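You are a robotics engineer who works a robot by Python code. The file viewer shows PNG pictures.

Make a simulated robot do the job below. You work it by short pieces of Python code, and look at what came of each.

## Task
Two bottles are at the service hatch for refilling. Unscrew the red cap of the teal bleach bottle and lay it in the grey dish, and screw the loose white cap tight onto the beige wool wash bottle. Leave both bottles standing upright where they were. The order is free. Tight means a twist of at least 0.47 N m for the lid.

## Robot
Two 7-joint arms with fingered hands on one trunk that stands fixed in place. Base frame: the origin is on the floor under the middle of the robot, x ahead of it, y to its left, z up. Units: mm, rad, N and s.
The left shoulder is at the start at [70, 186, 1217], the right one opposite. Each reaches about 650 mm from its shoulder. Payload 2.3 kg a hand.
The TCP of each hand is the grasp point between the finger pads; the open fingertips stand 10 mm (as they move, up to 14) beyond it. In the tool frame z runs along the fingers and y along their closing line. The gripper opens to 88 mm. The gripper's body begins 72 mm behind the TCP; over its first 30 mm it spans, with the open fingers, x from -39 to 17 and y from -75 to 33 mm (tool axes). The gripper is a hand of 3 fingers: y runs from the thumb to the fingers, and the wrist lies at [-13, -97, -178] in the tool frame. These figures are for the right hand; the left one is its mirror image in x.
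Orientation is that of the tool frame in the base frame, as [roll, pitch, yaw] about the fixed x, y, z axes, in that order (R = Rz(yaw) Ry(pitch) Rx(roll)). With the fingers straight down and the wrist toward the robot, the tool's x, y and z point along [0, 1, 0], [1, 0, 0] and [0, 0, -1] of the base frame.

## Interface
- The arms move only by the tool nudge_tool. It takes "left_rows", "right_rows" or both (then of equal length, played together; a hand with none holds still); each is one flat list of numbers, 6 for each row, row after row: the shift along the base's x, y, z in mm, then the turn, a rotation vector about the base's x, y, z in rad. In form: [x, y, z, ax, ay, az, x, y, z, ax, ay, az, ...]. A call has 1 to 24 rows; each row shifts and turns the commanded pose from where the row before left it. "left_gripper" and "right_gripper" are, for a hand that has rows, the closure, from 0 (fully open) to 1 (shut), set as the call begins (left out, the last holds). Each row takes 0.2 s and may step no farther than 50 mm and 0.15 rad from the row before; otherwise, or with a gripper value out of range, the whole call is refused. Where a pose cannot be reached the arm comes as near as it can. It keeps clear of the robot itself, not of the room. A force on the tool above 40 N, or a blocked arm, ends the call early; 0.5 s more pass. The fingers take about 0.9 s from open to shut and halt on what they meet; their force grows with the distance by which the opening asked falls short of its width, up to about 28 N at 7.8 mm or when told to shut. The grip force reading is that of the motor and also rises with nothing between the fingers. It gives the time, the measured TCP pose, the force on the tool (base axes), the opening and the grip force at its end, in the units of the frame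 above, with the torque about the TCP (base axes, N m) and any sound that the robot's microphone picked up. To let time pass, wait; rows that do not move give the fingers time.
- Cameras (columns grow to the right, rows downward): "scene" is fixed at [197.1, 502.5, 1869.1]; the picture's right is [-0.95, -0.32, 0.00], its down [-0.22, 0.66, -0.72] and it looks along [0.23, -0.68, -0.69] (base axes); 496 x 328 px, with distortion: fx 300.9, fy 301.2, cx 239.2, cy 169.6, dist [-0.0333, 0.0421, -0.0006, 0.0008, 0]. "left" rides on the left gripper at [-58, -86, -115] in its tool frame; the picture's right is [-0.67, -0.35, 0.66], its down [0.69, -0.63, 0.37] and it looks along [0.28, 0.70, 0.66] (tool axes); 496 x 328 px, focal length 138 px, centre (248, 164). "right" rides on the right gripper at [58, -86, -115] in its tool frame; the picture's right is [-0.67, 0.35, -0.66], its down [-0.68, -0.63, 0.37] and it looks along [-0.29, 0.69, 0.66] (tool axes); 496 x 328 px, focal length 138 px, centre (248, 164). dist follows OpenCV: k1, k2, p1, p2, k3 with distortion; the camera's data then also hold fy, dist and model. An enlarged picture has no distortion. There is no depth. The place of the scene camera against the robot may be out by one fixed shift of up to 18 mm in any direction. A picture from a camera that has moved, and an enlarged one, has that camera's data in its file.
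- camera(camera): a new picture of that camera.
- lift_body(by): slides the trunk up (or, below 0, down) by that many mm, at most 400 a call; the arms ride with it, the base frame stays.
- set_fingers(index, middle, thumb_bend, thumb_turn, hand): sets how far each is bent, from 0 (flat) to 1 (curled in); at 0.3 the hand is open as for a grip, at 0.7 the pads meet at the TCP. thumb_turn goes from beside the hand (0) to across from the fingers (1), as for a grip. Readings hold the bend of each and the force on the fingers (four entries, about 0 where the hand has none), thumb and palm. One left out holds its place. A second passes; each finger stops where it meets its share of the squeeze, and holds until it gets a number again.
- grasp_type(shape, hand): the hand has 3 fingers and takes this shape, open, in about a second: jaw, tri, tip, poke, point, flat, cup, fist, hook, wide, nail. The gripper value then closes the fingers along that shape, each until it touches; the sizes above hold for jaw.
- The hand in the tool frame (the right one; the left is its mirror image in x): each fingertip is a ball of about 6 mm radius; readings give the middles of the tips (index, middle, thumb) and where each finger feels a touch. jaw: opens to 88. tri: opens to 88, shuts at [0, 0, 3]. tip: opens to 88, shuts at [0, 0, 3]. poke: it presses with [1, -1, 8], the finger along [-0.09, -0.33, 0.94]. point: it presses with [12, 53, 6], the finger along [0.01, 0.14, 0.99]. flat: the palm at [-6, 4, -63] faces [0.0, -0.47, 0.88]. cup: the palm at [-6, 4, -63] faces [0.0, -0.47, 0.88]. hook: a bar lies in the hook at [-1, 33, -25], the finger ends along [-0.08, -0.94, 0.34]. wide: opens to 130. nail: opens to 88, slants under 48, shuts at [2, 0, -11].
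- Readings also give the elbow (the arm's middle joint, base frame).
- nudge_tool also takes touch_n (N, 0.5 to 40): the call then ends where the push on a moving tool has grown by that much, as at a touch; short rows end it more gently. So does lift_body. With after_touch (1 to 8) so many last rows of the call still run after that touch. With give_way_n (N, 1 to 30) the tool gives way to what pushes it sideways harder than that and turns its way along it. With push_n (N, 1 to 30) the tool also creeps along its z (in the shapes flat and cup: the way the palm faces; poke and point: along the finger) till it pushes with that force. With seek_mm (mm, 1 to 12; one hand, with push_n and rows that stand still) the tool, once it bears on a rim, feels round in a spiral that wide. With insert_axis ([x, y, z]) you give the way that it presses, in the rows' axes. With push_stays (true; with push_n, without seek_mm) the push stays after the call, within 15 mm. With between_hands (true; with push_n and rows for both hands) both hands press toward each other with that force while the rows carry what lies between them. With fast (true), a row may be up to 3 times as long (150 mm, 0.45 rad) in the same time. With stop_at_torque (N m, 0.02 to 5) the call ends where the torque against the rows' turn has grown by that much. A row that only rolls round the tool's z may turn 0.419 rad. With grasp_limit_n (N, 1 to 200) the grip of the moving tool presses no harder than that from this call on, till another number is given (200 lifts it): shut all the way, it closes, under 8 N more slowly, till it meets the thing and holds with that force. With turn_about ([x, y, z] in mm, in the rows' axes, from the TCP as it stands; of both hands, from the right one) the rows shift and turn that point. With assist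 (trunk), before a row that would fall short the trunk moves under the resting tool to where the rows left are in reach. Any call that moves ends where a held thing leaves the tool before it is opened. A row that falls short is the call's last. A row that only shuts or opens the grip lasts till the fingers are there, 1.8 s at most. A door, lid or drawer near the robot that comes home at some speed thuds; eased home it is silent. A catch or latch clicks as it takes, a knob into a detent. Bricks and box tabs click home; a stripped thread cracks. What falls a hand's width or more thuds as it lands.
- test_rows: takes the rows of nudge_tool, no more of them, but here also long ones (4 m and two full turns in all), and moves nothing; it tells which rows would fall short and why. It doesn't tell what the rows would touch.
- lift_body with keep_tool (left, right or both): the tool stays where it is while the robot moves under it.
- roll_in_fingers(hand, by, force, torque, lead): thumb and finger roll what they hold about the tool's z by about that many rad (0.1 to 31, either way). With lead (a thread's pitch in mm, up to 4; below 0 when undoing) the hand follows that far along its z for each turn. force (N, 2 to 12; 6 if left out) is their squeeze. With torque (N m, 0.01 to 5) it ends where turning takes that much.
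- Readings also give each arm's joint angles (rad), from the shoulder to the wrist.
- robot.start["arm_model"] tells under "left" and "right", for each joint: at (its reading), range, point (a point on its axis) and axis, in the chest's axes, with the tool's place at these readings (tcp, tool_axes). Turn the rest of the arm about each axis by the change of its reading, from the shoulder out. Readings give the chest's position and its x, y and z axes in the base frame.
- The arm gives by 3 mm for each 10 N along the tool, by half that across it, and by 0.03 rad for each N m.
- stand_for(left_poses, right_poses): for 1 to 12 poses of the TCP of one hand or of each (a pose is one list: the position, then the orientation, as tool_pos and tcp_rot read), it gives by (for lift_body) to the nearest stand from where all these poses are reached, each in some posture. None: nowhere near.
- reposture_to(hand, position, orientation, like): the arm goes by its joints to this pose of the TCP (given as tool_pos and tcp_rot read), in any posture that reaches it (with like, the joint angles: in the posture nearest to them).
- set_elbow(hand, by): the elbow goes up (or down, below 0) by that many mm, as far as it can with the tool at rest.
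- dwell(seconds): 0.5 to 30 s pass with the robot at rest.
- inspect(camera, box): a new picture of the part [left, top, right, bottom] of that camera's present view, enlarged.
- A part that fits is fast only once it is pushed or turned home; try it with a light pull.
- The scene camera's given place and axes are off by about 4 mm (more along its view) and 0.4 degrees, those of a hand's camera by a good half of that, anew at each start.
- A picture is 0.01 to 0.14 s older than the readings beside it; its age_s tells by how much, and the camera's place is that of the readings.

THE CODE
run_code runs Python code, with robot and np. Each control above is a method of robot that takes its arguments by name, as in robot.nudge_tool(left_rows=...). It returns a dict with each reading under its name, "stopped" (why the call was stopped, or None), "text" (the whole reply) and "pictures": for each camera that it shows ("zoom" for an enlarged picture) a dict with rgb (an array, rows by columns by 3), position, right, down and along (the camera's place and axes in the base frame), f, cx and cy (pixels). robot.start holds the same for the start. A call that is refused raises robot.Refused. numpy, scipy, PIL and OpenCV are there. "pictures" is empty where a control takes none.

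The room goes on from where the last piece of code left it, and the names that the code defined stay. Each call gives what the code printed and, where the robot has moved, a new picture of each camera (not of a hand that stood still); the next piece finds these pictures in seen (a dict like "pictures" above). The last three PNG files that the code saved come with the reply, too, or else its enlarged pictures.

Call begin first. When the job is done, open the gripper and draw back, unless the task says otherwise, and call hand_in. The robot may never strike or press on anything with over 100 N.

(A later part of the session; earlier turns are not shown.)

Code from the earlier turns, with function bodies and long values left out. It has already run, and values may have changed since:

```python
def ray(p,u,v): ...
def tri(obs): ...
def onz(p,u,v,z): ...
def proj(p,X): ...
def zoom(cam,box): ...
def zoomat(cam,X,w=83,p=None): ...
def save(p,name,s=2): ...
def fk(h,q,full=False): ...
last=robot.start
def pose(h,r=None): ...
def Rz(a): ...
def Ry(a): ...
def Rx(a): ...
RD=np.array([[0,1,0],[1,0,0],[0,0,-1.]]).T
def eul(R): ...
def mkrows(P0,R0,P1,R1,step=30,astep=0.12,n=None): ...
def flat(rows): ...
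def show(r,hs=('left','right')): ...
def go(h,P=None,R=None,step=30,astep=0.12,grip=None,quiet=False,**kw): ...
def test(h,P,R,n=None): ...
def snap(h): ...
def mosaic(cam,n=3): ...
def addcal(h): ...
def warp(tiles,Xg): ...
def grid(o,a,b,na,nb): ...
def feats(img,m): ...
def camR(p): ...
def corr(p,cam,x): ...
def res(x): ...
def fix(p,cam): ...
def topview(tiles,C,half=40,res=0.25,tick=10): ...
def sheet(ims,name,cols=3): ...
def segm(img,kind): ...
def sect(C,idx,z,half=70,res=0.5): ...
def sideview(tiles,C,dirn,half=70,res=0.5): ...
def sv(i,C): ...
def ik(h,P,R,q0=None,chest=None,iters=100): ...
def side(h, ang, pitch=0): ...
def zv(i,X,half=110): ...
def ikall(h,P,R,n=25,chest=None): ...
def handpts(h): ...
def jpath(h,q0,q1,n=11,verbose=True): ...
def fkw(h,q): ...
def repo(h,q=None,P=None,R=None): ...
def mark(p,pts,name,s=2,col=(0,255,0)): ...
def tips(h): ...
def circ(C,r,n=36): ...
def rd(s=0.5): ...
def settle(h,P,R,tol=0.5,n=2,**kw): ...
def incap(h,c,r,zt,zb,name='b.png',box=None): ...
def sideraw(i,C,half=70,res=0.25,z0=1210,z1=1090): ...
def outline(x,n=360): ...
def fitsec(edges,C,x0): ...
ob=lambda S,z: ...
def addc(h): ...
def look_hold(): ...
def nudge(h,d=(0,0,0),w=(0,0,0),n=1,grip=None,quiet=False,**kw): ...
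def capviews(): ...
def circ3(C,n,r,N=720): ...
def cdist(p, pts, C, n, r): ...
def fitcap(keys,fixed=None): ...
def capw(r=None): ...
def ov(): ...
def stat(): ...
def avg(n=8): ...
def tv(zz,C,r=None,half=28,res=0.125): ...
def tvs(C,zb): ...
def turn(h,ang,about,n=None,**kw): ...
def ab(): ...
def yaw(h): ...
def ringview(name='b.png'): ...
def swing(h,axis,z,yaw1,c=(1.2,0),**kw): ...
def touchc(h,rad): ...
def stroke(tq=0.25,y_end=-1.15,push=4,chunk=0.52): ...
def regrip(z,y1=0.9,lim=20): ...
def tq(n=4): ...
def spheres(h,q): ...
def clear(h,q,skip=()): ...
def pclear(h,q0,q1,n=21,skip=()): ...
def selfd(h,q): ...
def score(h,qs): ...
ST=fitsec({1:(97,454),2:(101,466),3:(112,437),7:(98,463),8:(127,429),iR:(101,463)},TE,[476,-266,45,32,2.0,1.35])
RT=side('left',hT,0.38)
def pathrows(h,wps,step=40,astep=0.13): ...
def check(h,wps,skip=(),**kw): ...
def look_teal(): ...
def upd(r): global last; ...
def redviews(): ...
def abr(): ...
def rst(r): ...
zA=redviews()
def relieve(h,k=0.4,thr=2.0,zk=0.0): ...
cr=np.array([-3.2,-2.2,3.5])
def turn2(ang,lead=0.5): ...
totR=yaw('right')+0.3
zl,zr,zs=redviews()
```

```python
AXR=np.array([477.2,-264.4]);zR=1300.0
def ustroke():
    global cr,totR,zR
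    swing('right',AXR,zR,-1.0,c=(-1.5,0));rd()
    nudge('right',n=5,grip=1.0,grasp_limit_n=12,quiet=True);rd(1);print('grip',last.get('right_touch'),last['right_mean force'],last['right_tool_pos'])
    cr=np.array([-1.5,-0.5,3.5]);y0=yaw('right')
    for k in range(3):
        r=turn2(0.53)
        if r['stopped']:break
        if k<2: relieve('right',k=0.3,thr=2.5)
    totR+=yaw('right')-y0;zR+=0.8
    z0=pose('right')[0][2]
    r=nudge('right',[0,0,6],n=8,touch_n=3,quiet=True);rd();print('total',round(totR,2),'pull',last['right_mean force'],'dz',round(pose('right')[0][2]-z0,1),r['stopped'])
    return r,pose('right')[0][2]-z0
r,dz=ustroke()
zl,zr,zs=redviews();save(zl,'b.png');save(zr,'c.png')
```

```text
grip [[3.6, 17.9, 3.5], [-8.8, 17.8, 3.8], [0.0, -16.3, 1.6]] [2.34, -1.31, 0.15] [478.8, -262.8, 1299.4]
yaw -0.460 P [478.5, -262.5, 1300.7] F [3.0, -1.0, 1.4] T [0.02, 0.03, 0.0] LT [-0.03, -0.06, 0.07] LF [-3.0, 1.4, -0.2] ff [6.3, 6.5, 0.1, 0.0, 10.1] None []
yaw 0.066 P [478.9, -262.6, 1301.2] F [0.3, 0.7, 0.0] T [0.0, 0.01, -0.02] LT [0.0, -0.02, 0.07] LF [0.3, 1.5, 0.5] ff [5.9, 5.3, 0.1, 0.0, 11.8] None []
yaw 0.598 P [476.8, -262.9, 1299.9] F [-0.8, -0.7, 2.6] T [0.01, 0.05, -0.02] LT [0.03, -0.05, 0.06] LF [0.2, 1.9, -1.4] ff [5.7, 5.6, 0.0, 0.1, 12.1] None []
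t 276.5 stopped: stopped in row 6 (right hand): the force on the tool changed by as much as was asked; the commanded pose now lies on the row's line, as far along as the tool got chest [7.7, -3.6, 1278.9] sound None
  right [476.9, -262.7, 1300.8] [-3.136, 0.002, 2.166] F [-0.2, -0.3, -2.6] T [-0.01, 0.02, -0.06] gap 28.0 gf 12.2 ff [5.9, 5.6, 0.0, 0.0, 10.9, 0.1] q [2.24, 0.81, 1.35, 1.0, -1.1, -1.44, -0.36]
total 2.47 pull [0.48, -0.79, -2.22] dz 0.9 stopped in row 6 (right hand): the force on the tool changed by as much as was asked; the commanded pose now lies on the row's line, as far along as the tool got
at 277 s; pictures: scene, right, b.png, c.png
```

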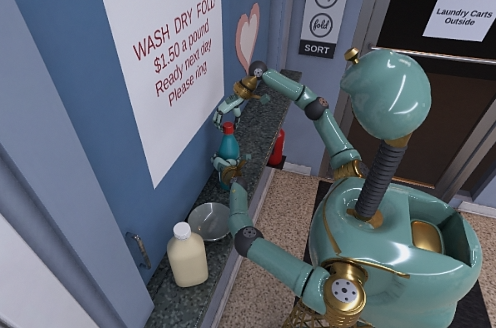

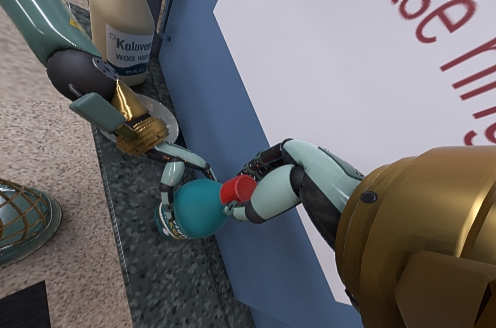

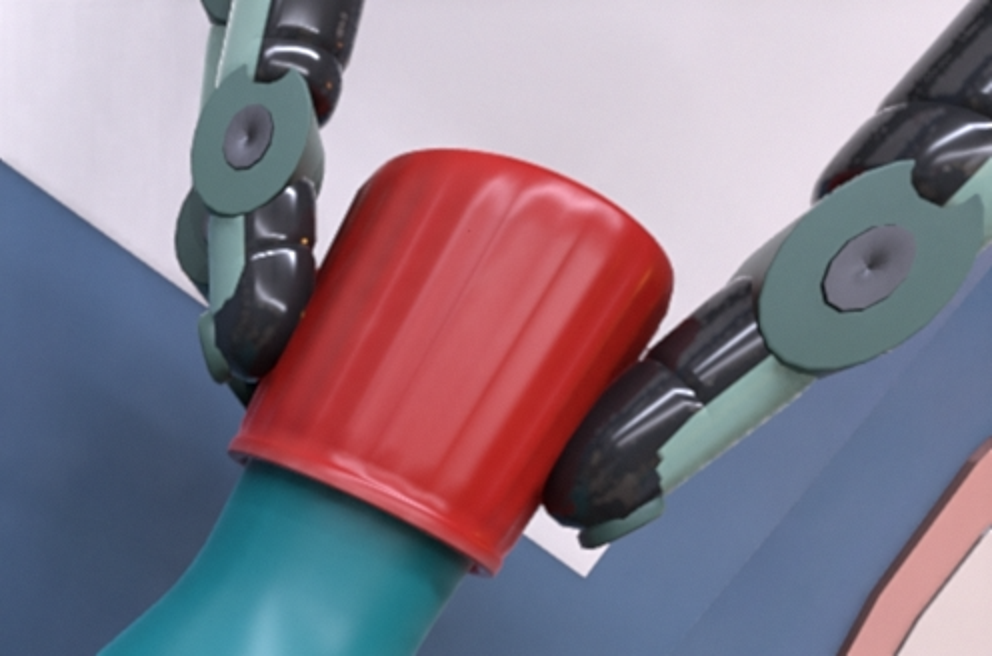

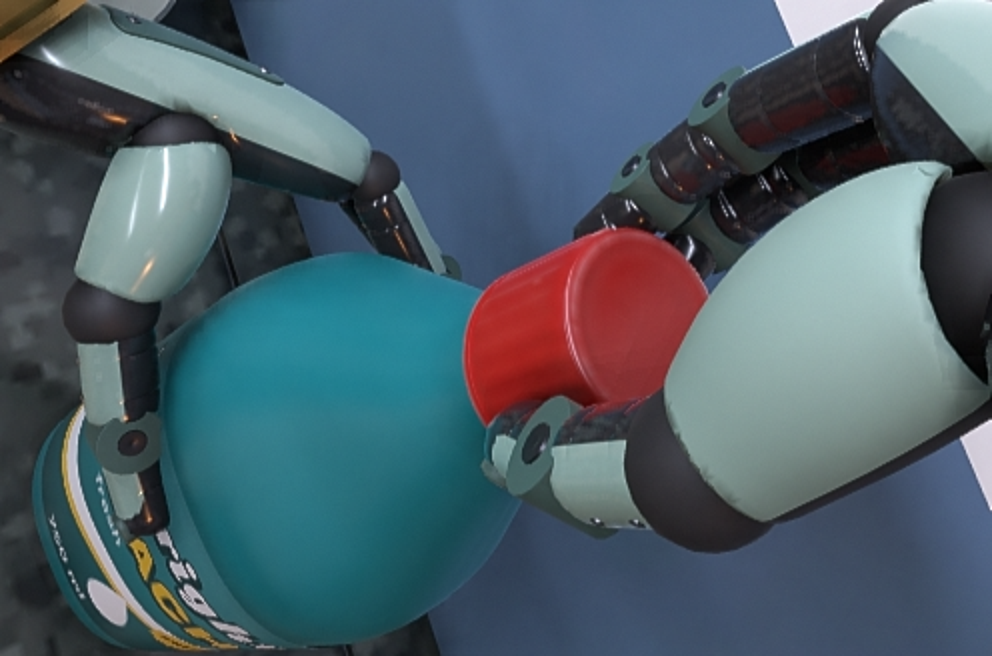

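```python
AXR=np.array([477.4,-264.4])
for it in range(2):
    nudge('right',[0,0,-1],n=1,quiet=True)
    nudge('right',n=2,grip=0.36,quiet=True);rd()
    r,dz=ustroke()
    if not r['stopped'] and abs(last['right_mean force'][2])<1.2:print('free');break
zl,zr,zs=redviews();save(zl,'b.png');save(zr,'c.png');show(last)
```

```text
grip [[4.8, 17.2, 3.9], [-8.3, 18.7, 2.7], [0.2, -15.5, 2.3]] [0.68, -0.88, -0.24] [478.0, -262.3, 1302.4]
yaw -0.472 P [477.8, -262.3, 1301.8] F [1.1, -1.7, 1.4] T [0.0, -0.06, -0.05] LT [-0.02, -0.02, 0.06] LF [-2.2, 2.3, -2.2] ff [7.7, 4.9, 0.1, 0.0, 10.7] None []
yaw 0.057 P [474.8, -263.4, 1303.2] F [2.6, -1.3, 0.7] T [0.0, -0.06, -0.04] LT [-0.02, -0.07, 0.05] LF [-4.0, 3.0, -3.5] ff [8.6, 5.1, 0.0, 0.0, 10.7] None []
yaw 0.596 P [476.5, -263.3, 1303.7] F [2.5, -1.7, 2.0] T [-0.02, 0.0, -0.06] LT [-0.01, -0.21, 0.02] LF [-2.6, 3.0, -3.1] ff [7.9, 4.6, 0.0, 0.0, 11.5] None []
t 296.4 stopped: stopped in row 5 (right hand): the force on the tool changed by as much as was asked; the commanded pose now lies on the row's line, as far along as the tool got chest [8.3, -5.3, 1277.3] sound None
  right [476.0, -264.0, 1303.6] [3.136, -0.001, 2.165] F [1.9, -1.2, 0.8] T [-0.02, -0.03, -0.01] gap 28.3 gf 11.4 ff [8.4, 4.5, 0.1, 0.0, 10.8, 0.0] q [2.26, 0.81, 1.32, 1.0, -1.07, -1.43, -0.36]
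total 4.07 pull [1.7, -0.75, 0.04] dz -0.2 stopped in row 5 (right hand): the force on the tool changed by as much as was asked; the commanded pose now lies on the row's line, as far along as the tool got
grip [[4.2, 18.8, 3.2], [-8.1, 17.3, 2.5], [0.4, -15.3, 2.5]] [0.83, -0.88, 0.19] [477.5, -262.1, 1300.6]
yaw -0.472 P [476.7, -263.4, 1301.4] F [2.1, -2.2, -0.7] T [-0.02, -0.06, 0.01] LT [0.01, -0.01, 0.04] LF [-3.3, 3.2, -2.4] ff [8.9, 4.9, 0.0, 0.0, 10.8] None []
yaw 0.055 P [476.7, -263.2, 1301.5] F [1.4, -2.3, 0.6] T [0.01, -0.01, 0.0] LT [-0.04, -0.04, 0.01] LF [-2.0, 2.1, -3.6] ff [8.4, 4.2, 0.0, 0.0, 10.9] None []
yaw 0.587 P [478.2, -262.0, 1301.2] F [1.6, -2.4, 2.0] T [0.0, -0.01, -0.03] LT [0.01, -0.01, 0.03] LF [-2.8, 3.5, -3.1] ff [7.8, 4.6, 0.0, 0.1, 11.6] None []
total 5.66 pull [0.77, -0.76, -0.37] dz 6.9 None
free
t 316.8 stopped: None chest [7.2, -4.9, 1277.2] sound None
  left [477.0, -263.5, 1180.5] [3.133, 1.191, 1.535] F [-2.2, 2.4, -3.2] T [0.0, -0.06, 0.01] gap 54.6 gf 28.1 ff [18.7, 9.7, 0.1, 0.0, 29.6, 0.0] q [1.51, -0.27, 1.45, 0.95, -2.58, -0.34, 2.42]
  right [476.6, -263.6, 1308.1] [-3.14, 0.007, 2.158] F [0.7, -1.2, 0.2] T [0.03, 0.01, -0.01] gap 29.7 gf 12.3 ff [8.1, 4.2, 0.0, 0.1, 11.2, 0.0] q [2.3, 0.79, 1.27, 0.98, -1.04, -1.43, -0.37]
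at 317 s; pictures: scene, right, b.png, c.png
```

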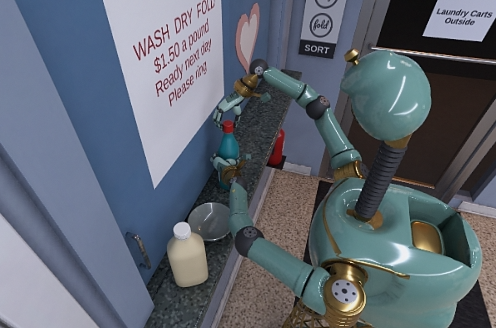

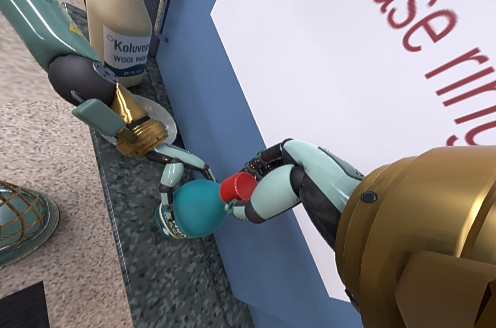

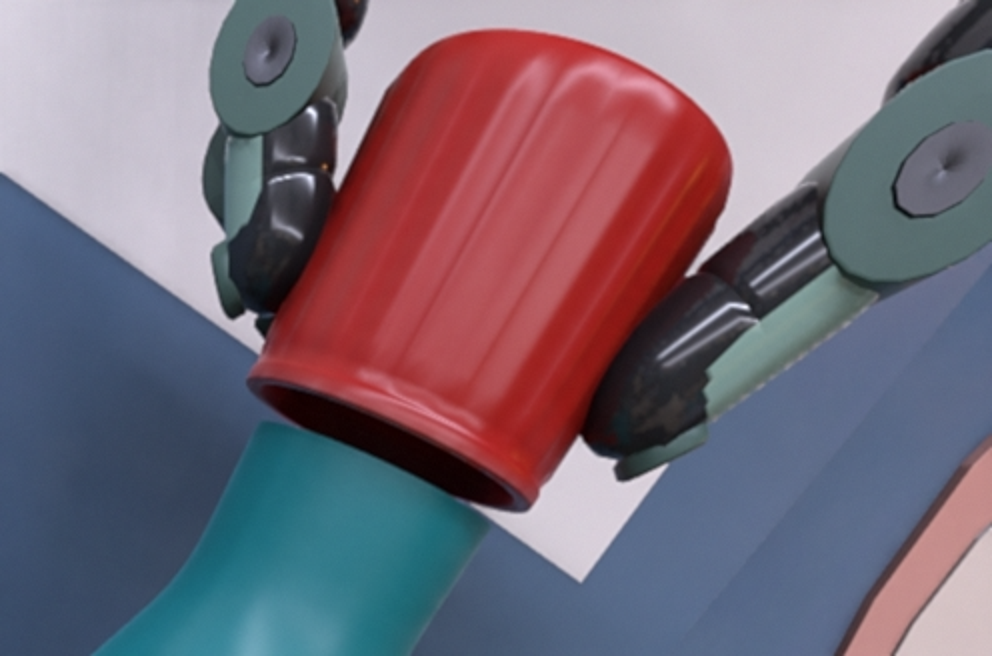

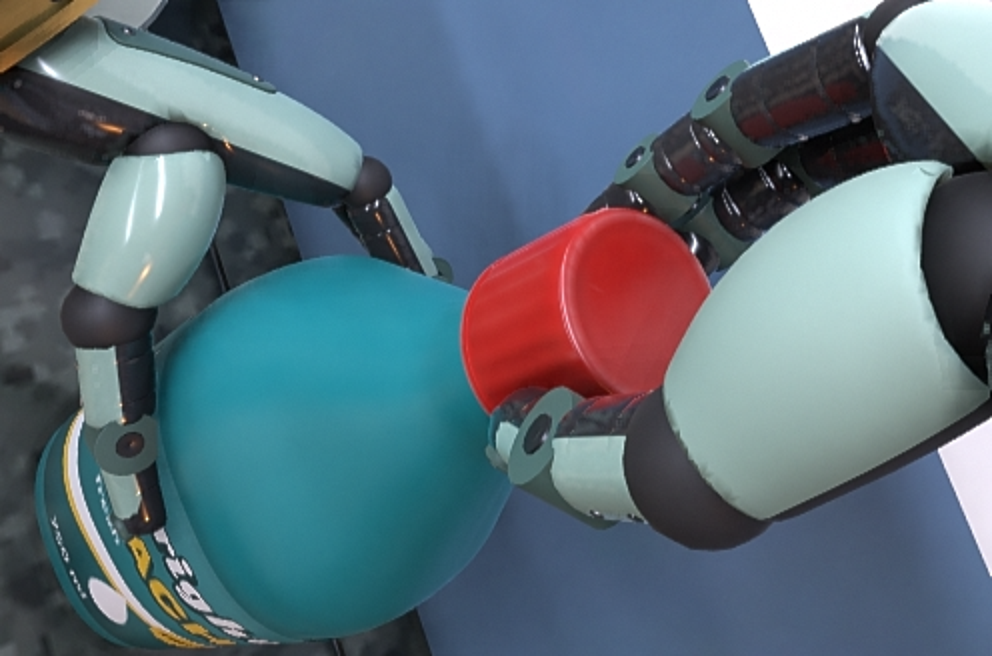

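```python
r=nudge('right',[0,0,24],n=12,touch_n=3);rd();print(last['right_mean force'],last['left_mean force'])
if not r['stopped']:
    r=nudge('right',[0,0,22],n=5,touch_n=3);rd();print(last['right_mean force'],last['left_mean force'])
show(last);print(last.get('right_touch'))
zl,zr,zs=redviews();save(zl,'a.png');save(zr,'b.png');save(zs,'c.png')
```

```text
t 319.5 stopped: None chest [9.4, -5.9, 1277.0] sound None
  right [476.2, -261.8, 1331.8] [-3.138, 0.005, 2.157] F [0.3, 0.6, 0.1] T [-0.01, -0.03, -0.03] gap 29.7 gf 12.5 ff [8.2, 4.0, 0.0, 0.0, 11.2, 0.1] q [2.33, 0.71, 1.27, 0.83, -1.02, -1.51, -0.41]
[0.33, 0.42, 0.24] [0.22, -0.29, -5.83]
t 322.0 stopped: None chest [8.9, -5.8, 1277.0] sound None
  right [477.1, -262.7, 1353.6] [-3.138, 0.002, 2.157] F [0.0, 0.2, -0.4] T [0.0, -0.02, 0.0] gap 29.5 gf 11.6 ff [9.2, 4.8, 0.1, 0.1, 11.5, 0.0] q [2.33, 0.58, 1.27, 0.57, -0.99, -1.61, -0.5]
[-0.12, 0.4, -0.09] [-0.33, -0.55, -4.51]
t 322.5 stopped: None chest [8.9, -5.8, 1277.0] sound None
  left [477.7, -262.8, 1179.9] [3.138, 1.19, 1.539] F [0.3, 0.2, -4.0] T [0.0, 0.01, -0.03] gap 54.7 gf 28.4 ff [19.4, 9.4, 0.0, 0.1, 28.9, 0.1] q [1.51, -0.26, 1.45, 0.96, -2.58, -0.35, 2.42]
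  right [477.1, -262.7, 1353.7] [-3.14, 0.002, 2.157] F [-0.3, -0.7, 0.7] T [0.03, 0.02, 0.05] gap 29.5 gf 11.9 ff [9.1, 4.9, 0.0, 0.0, 11.4, 0.0] q [2.33, 0.58, 1.27, 0.57, -0.99, -1.61, -0.5]
[[2.9, 19.3, 3.5], [-7.0, 17.8, 2.7], [-0.1, -15.6, 2.0]]
at 322 s; pictures: scene, right, a.png, b.png, c.png
```

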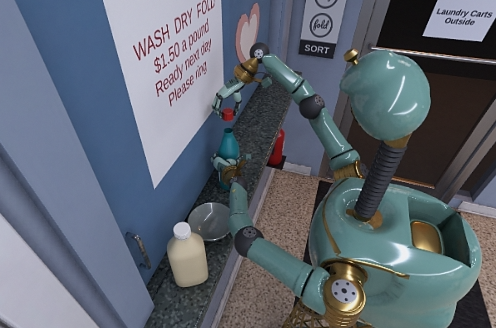

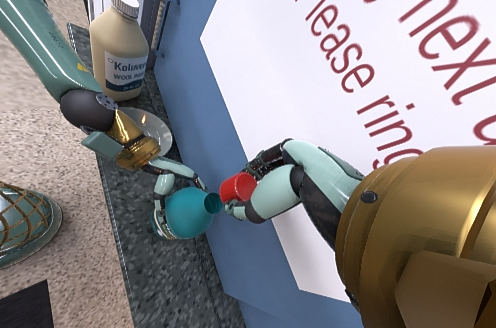

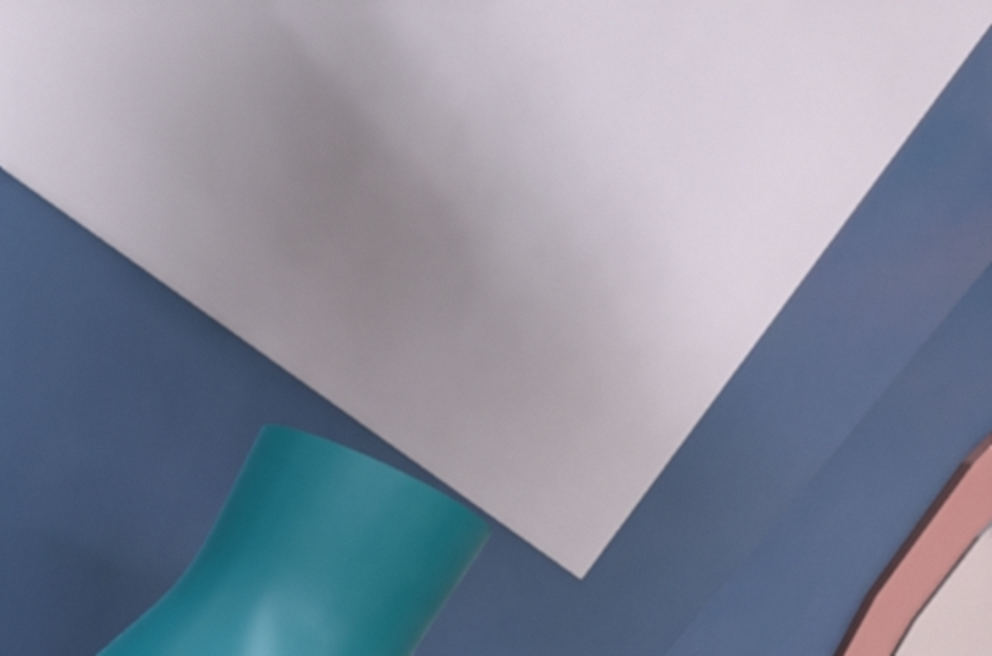

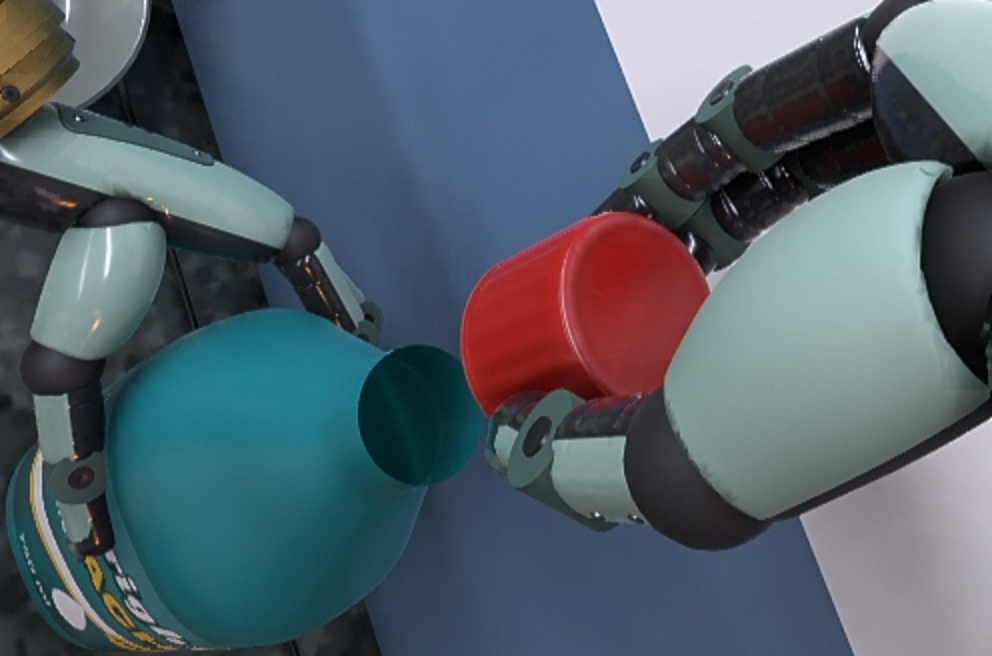

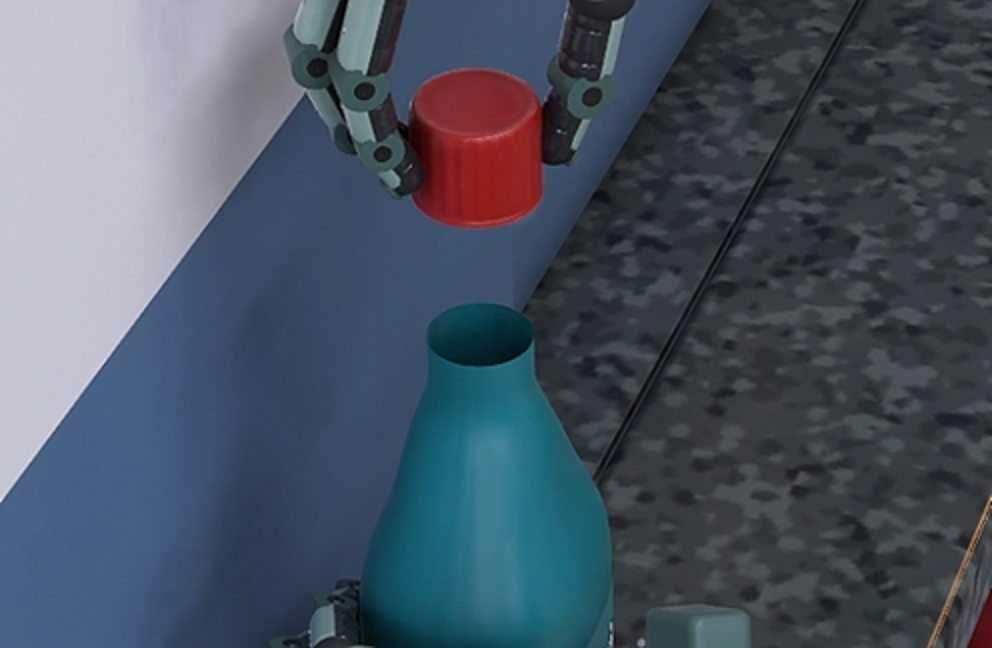

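```python
go('right',[400,-290,1358],Rz(0)@RD,step=12);rd(1);print(last['left_mean force'],last['left_tool_pos'])
for k in range(8):
    F=last['left_mean force']
    if F[2]>-0.6:break
    nudge('left',[0,0,-0.9],n=1,quiet=True);rd(1);print(last['left_mean force'],last['left_tool_pos'])
def look_teal2():
    pr=snap('right')
    z=fix(zoomat('right',[476,-255,1200],w=190,p=pr),'right');mark(z,np.vstack([ob(ST,1176),ob(ST,1050),circ([476.4,-265.9,1284],14.5)]),'a.png')
    z=fix(zoom('left',[170,70,390,290]),'left');mark(z,np.vstack([ob(ST,1176),ob(ST,1050),circ([476.4,-265.9,1284],14.5)]),'b.png')
    z=fix(zoom('scene',[165,110,315,260]),'scene');mark(z,np.vstack([ob(ST,1176),circ([476.4,-265.9,1284],14.5),circ([454.3,127.4,1275.5],20)]),'c.png')
show(last);look_teal2()
```

```text
t 325.0 stopped: None chest [7.0, -6.7, 1278.6] sound None
  right [399.1, -291.0, 1358.7] [3.139, 0.005, 1.569] F [-0.2, -0.1, 1.5] T [0.0, 0.01, 0.01] gap 28.5 gf 11.9 ff [8.4, 4.7, 0.1, 0.1, 11.2, 0.0] q [2.71, 0.97, 1.16, 1.45, -1.31, -1.6, 0.43]
[0.07, -0.52, -3.91] [476.2, -262.5, 1179.2]
[-0.23, -1.04, -0.23] [476.6, -262.8, 1178.9]
t 327.5 stopped: None chest [6.0, -5.0, 1278.7] sound None
  left [476.6, -262.8, 1178.9] [-3.14, 1.19, 1.542] F [-0.8, -1.0, 0.1] T [0.03, 0.1, 0.05] gap 54.5 gf 27.7 ff [19.3, 9.5, 0.1, 0.0, 29.2, 0.0] q [1.51, -0.27, 1.44, 0.94, -2.57, -0.33, 2.41]
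  right [399.5, -290.9, 1359.9] [3.139, 0.005, 1.569] F [-0.7, -0.9, -0.3] T [-0.01, 0.0, 0.01] gap 28.8 gf 11.9 ff [8.8, 4.0, 0.0, 0.1, 11.4, 0.0] q [2.7, 0.97, 1.16, 1.45, -1.31, -1.6, 0.42]
at 327 s; pictures: scene, right, a.png, b.png, c.png
```

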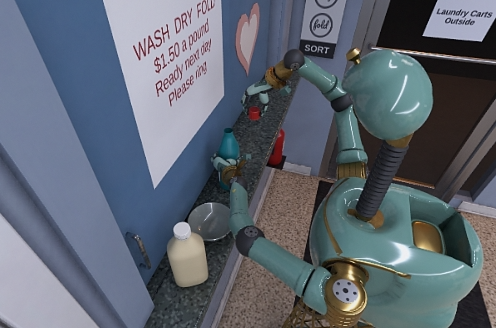

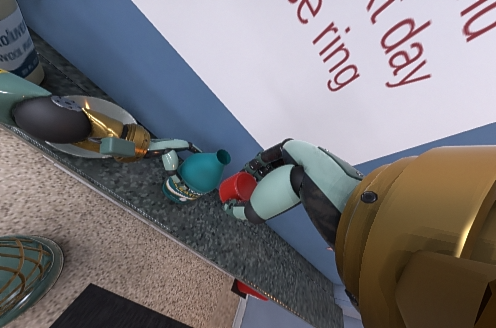

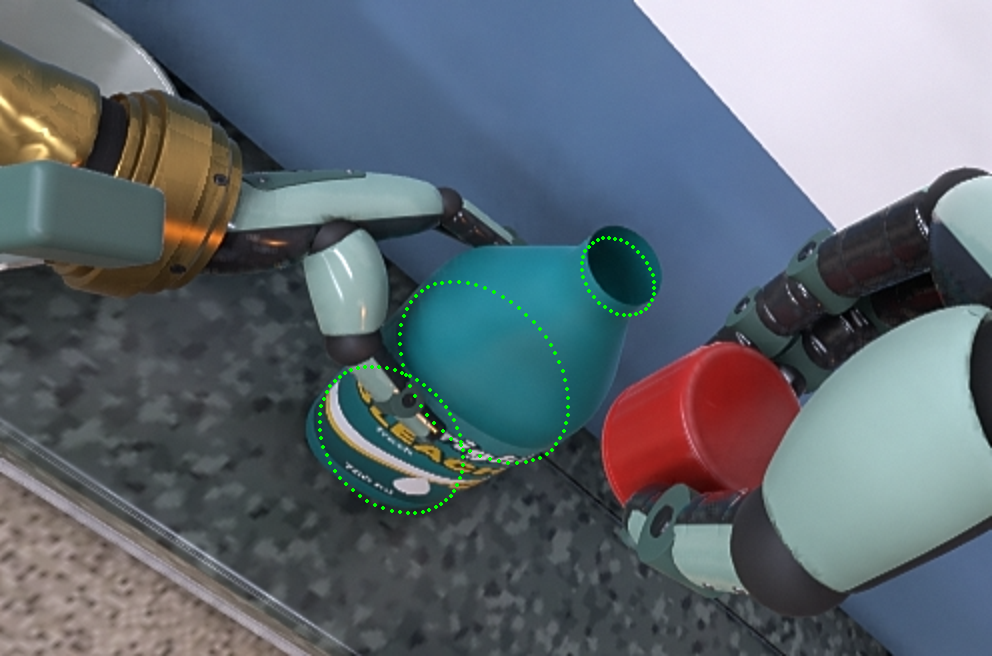

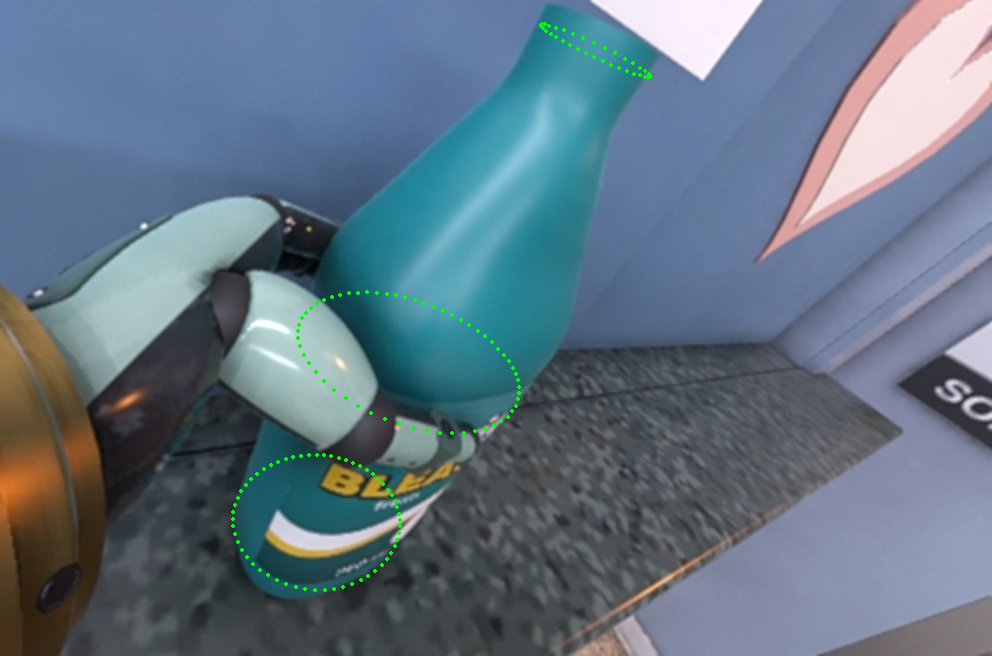

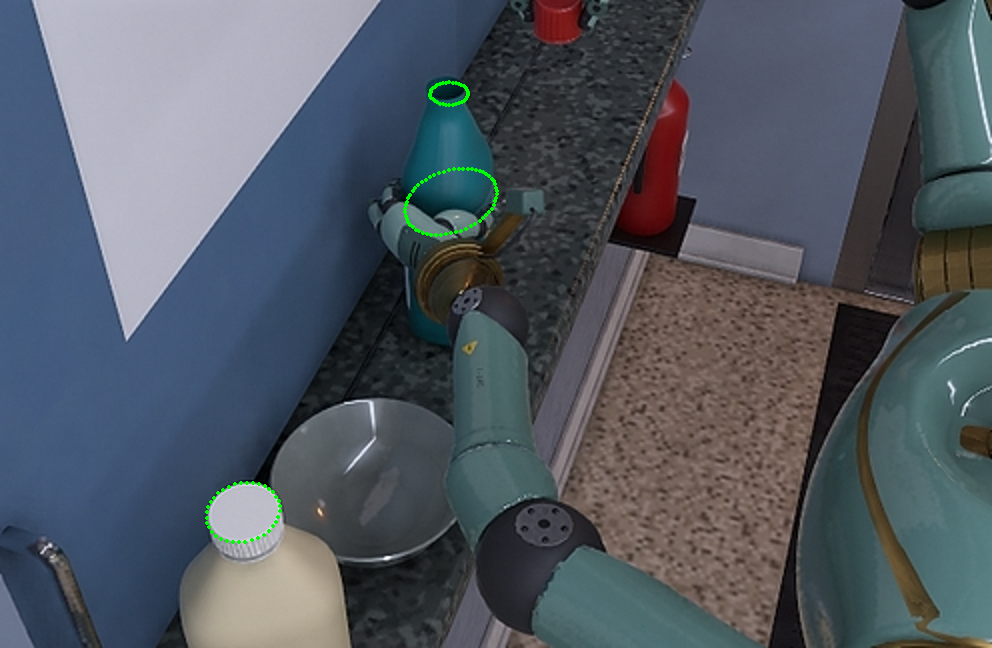

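```python
nudge('left',[0,0,-0.4],n=1,quiet=True)
nudge('left',n=5,grasp_limit_n=5,grip=1.0,quiet=True);rd(1);print(last['left_mean force'])
nudge('left',n=3,grip=0.0);rd(1);print(last['left_fingertips'],last.get('left_touch'))
r=go('left',[478.5,-240,1184],RT,step=4,touch_n=2)
if not r['stopped']: r=go('left',[479,-196,1200],RT,step=8,touch_n=2)
rd();print({k:round(v) for k,v in clear('left',last['left_joint angles']).items()})
look_teal2()
```

```text
[0.1, -1.06, -0.22]
t 336.0 stopped: None chest [6.2, -4.5, 1279.4] sound None
  left [478.4, -262.6, 1178.3] [3.138, 1.191, 1.539] F [0.2, -0.1, 0.9] T [0.02, -0.04, -0.02] gap 80.6 gf 0.1 ff [0.1, 0.0, 0.0, 0.1, 0.1, 0.0] q [1.5, -0.28, 1.44, 0.93, -2.57, -0.33, 2.41]
[[-6.0, 50.2, 1.8], [9.6, 49.8, 2.5], [0.2, -50.5, 1.3]] None
t 339.3 stopped: None chest [6.3, -4.3, 1279.4] sound None
  left [477.2, -239.4, 1186.0] [3.138, 1.19, 1.539] F [0.1, 0.3, 0.0] T [0.0, 0.0, 0.0] gap 80.6 gf 0.0 ff [0.0, 0.1, 0.1, 0.1, 0.1, 0.0] q [1.51, -0.15, 1.48, 1.11, -2.61, -0.39, 2.43]
t 341.9 stopped: None chest [6.9, -4.3, 1278.2] sound None
  left [478.7, -196.3, 1199.0] [3.138, 1.191, 1.539] F [-0.3, 0.6, -0.6] T [-0.03, 0.02, -0.04] gap 80.6 gf 0.1 ff [0.0, 0.0, 0.0, 0.0, 0.0, 0.0] q [1.55, 0.05, 1.49, 1.34, -2.59, -0.42, 2.42]
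{'beige': 30, 'teal': 27, 'dish': 103, 'wall': 14, 'shelf': 141}
at 344 s; pictures: scene, left, a.png, b.png, c.png
```

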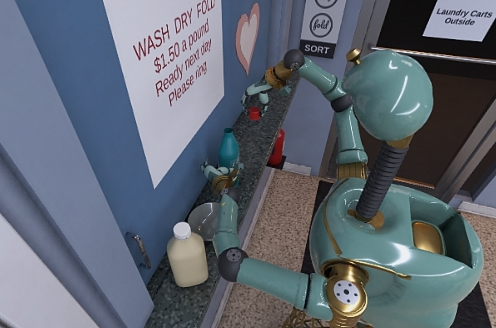

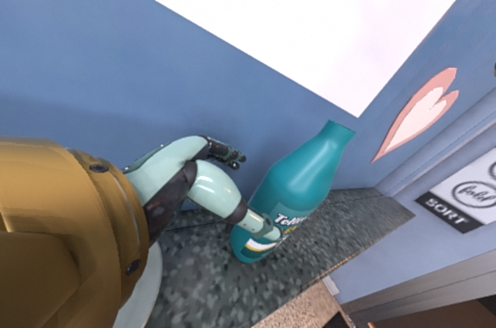

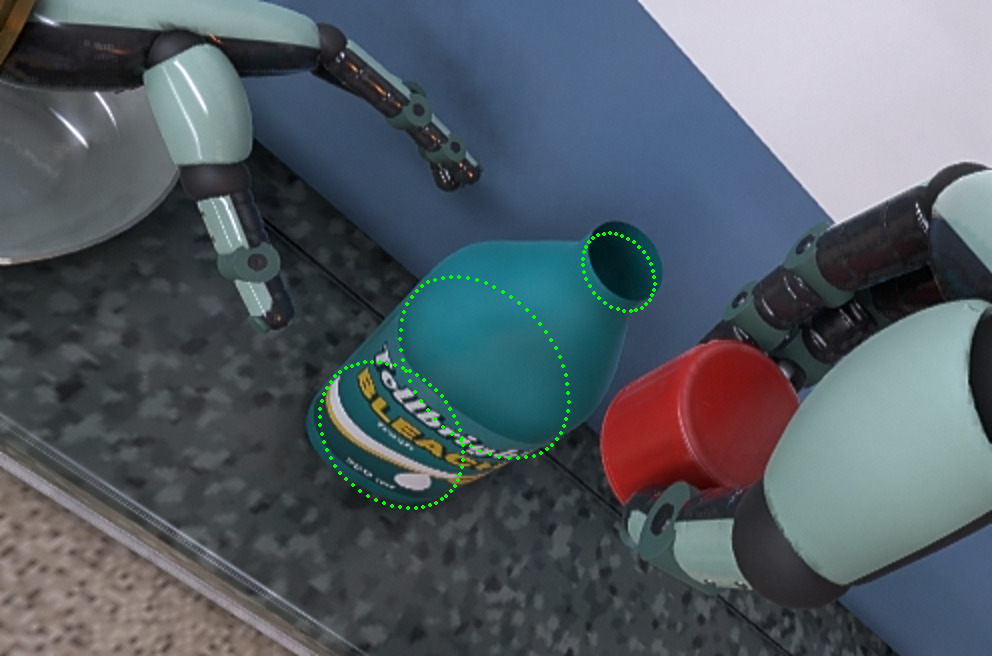

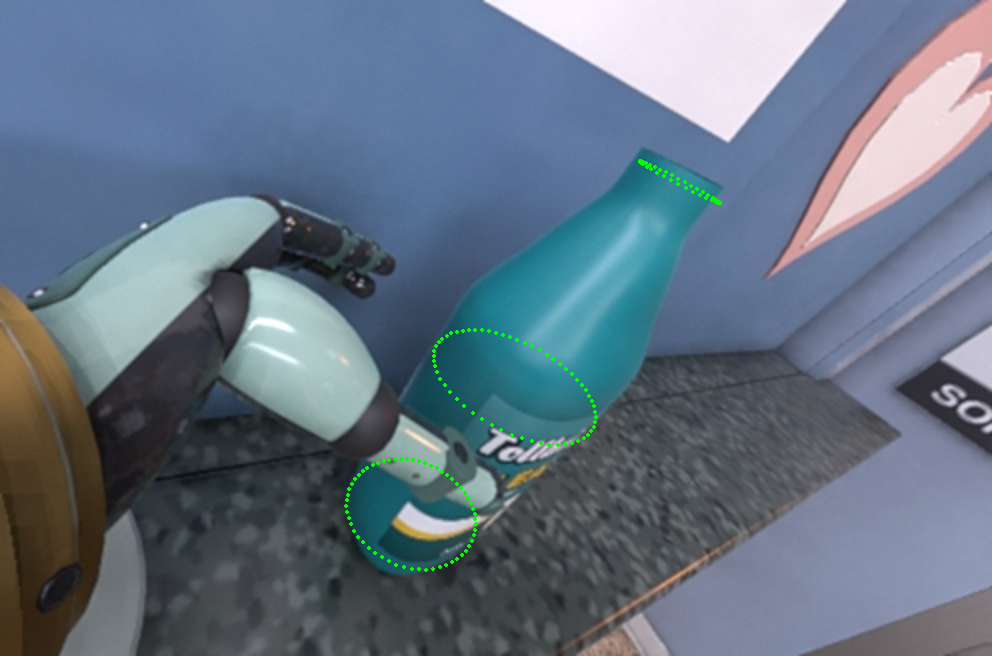

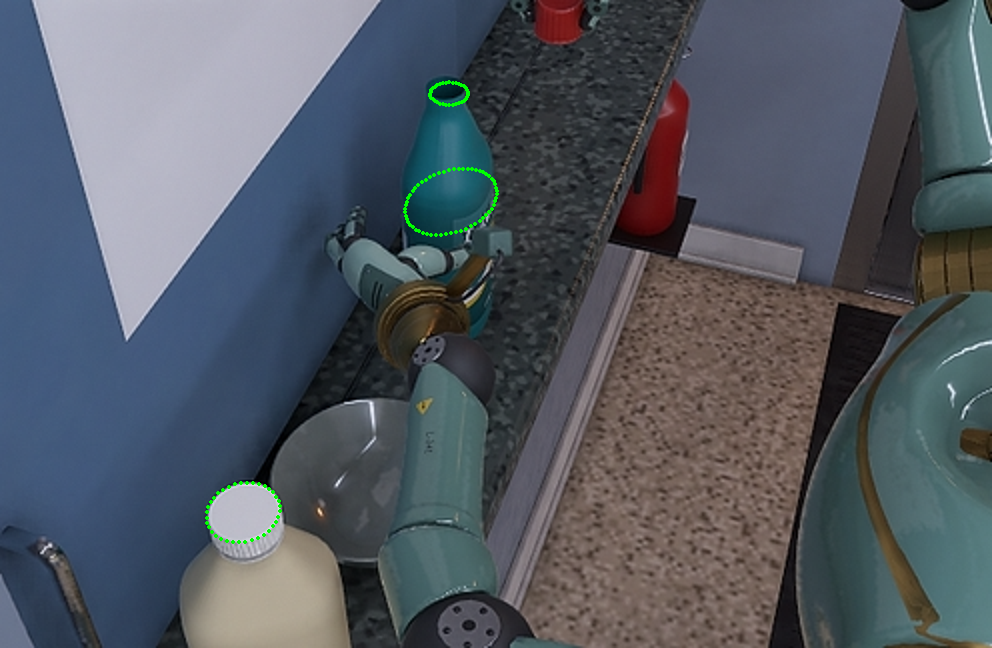

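```python
go('left',[440,-190,1215],RT,step=10,touch_n=3)
wpsL=[([405,-172,1240],RT),([385,-130,1290],RT),([370,60,1365],Rx(-0.4)@RD),([340,250,1350],RD)]
rows,_=pathrows('left',wpsL,step=28,astep=0.11);print(len(rows))
t=robot.test_rows(left_rows=flat(rows[:24]))['text'];print(t)
if t.startswith('every'):
    r=upd(robot.nudge_tool(left_rows=flat(rows[:24])))
    if not r['stopped'] and len(rows)>24: r=upd(robot.nudge_tool(left_rows=flat(rows[24:])))
    rd();show(last);print(r['stopped'])
DI=np.array([462,-43.])
Rd=Rz(0.35)@RD
wpsR=[([400,-120,1340],Rd),([455,-50,1250],Rd),([462,-43,1110],Rd),([462,-43,1070],Rd)]
rows=check('right',wpsR,step=40)
```

```text
t 349.0 stopped: None chest [6.7, -4.3, 1278.2] sound None
  left [439.3, -188.9, 1213.3] [3.138, 1.19, 1.539] F [-0.1, -1.1, -0.5] T [-0.03, 0.0, -0.01] gap 80.6 gf 0.0 ff [0.0, 0.0, 0.0, 0.0, 0.0, 0.1] q [1.54, 0.13, 1.56, 1.61, -2.66, -0.62, 2.48]
20
every row is in reach
left fingertips at the last pose, as now bent (base frame): [[390.0, 243.0, 1350.0], [390.0, 259.0, 1349.0], [290.0, 249.0, 1351.0]]
t 355.0 stopped: None chest [4.5, 0.3, 1277.9] sound None
  left [339.8, 247.6, 1351.2] [-3.14, 0.005, 1.571] F [-0.9, -0.7, -0.3] T [-0.02, 0.02, 0.04] gap 80.6 gf 0.0 ff [0.0, 0.0, 0.0, 0.1, 0.0, 0.0] q [2.54, 1.1, 1.58, 1.79, -1.35, -1.83, 0.73]
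  right [398.3, -289.3, 1359.6] [3.139, 0.006, 1.569] F [-0.2, -0.2, -0.5] T [0.04, 0.03, 0.0] gap 28.7 gf 11.9 ff [9.4, 4.7, 0.1, 0.1, 12.1, 0.0] q [2.7, 0.97, 1.15, 1.43, -1.31, -1.6, 0.4]
None
[ 399. -255. 1356.] [ 2.67  0.94  1.2   1.49 -1.28 -1.57  0.45] 0.0 {'beige': 327, 'teal': 31, 'dish': 282, 'wall': 97, 'shelf': 298}
[ 399. -222. 1352.] [ 2.64  0.89  1.22  1.54 -1.24 -1.52  0.49] 0.0 {'beige': 289, 'teal': 29, 'dish': 263, 'wall': 97, 'shelf': 294}
[ 399. -188. 1348.] [ 2.62  0.83  1.24  1.58 -1.21 -1.47  0.53] 0.0 {'beige': 252, 'teal': 46, 'dish': 249, 'wall': 97, 'shelf': 290}
[ 400. -154. 1344.] [ 2.59  0.76  1.27  1.6  -1.18 -1.42  0.55] 0.0 {'beige': 215, 'teal': 77, 'dish': 239, 'wall': 97, 'shelf': 286}
[ 400. -120. 1340.] [ 2.55  0.68  1.3   1.6  -1.15 -1.37  0.57] 0.0 {'beige': 179, 'teal': 111, 'dish': 234, 'wall': 98, 'shelf': 282}
[ 414. -102. 1317.] [ 2.5   0.64  1.27  1.62 -1.2  -1.28  0.63] 0.0 {'beige': 156, 'teal': 122, 'dish': 212, 'wall': 84, 'shelf': 260}
[ 427.  -85. 1295.] [ 2.44  0.58  1.25  1.63 -1.25 -1.2   0.68] 0.0 {'beige': 135, 'teal': 124, 'dish': 189, 'wall': 71, 'shelf': 237}
[ 441.  -68. 1272.] [ 2.37  0.52  1.22  1.62 -1.3  -1.13  0.73] 0.0 {'beige': 119, 'teal': 126, 'dish': 166, 'wall': 57, 'shelf': 214}
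[ 455.  -50. 1250.] [ 2.31  0.44  1.2   1.58 -1.35 -1.07  0.77] 0.0 {'beige': 102, 'teal': 128, 'dish': 144, 'wall': 43, 'shelf': 192}
[ 457.  -48. 1215.] [ 2.26  0.45  1.14  1.66 -1.45 -0.98  0.87] 0.0 {'beige': 97, 'teal': 121, 'dish': 109, 'wall': 41, 'shelf': 157}
[ 458.  -47. 1180.] [ 2.2   0.45  1.09  1.72 -1.56 -0.9   0.96] 0.0 {'beige': 96, 'teal': 109, 'dish': 74, 'wall': 40, 'shelf': 122}
[ 460.  -45. 1145.] [ 2.13  0.43  1.04  1.75 -1.69 -0.84  1.07] 0.0 {'beige': 94, 'teal': 98, 'dish': 39, 'wall': 38, 'shelf': 87}
[ 462.  -43. 1110.] [ 2.04  0.41  1.    1.76 -1.83 -0.79  1.17] 0.0 {'beige': 93, 'teal': 93, 'dish': 4, 'wall': 36, 'shelf': 52}
[ 462.  -43. 1070.] [ 1.93  0.4   0.97  1.75 -2.   -0.75  1.29] 0.0 {'beige': 93, 'teal': 87, 'dish': -36, 'wall': 36, 'shelf': 12}
every row is in reach
right fingertips at the last pose, as now bent (base frame): [[481.0, -31.0, 1066.0], [486.0, -45.0, 1066.0], [444.0, -50.0, 1067.0]]
at 356 s; pictures: scene, left
```

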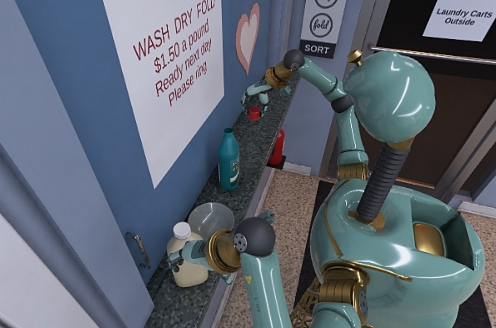

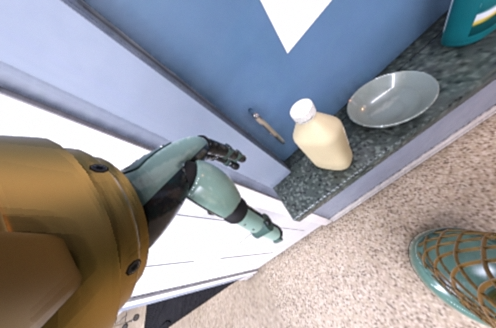

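```python
rows,_=pathrows('right',[([395,-120,1345],Rd),([455,-50,1250],Rd),([462,-44,1125],Rd)],step=20);print(len(rows))
r=upd(robot.nudge_tool(right_rows=flat(rows)));rd();show(last,('right',));print(last.get('right_touch'))
def dishview():
    P,R=pose('right')
    pts=np.vstack([circ([462,-43,1092],75,60),circ([462,-43,1048],17,18)])
    mark(fix(zoom('right',[90,100,330,290]),'right'),pts,'a.png')
    mark(fix(zoom('left',[335,50,455,140]),'left'),pts,'b.png')
    mark(fix(zoom('scene',[165,180,265,250]),'scene'),pts,'c.png')
dishview()
```

```text
23
t 363.7 stopped: None chest [5.9, 3.8, 1275.6] sound None
  right [462.0, -42.9, 1123.6] [-3.134, 0.004, 1.92] F [-0.4, -0.2, -0.4] T [-0.01, 0.0, 0.01] gap 29.2 gf 11.9 ff [8.6, 4.1, 0.1, 0.1, 11.5, 0.0] q [2.1, 0.4, 0.99, 1.76, -1.76, -0.78, 1.14]
[[3.0, 17.6, 2.5], [-6.9, 18.6, 2.8], [-1.0, -15.8, 1.3]]
at 365 s; pictures: scene, right, a.png, b.png, c.png
```

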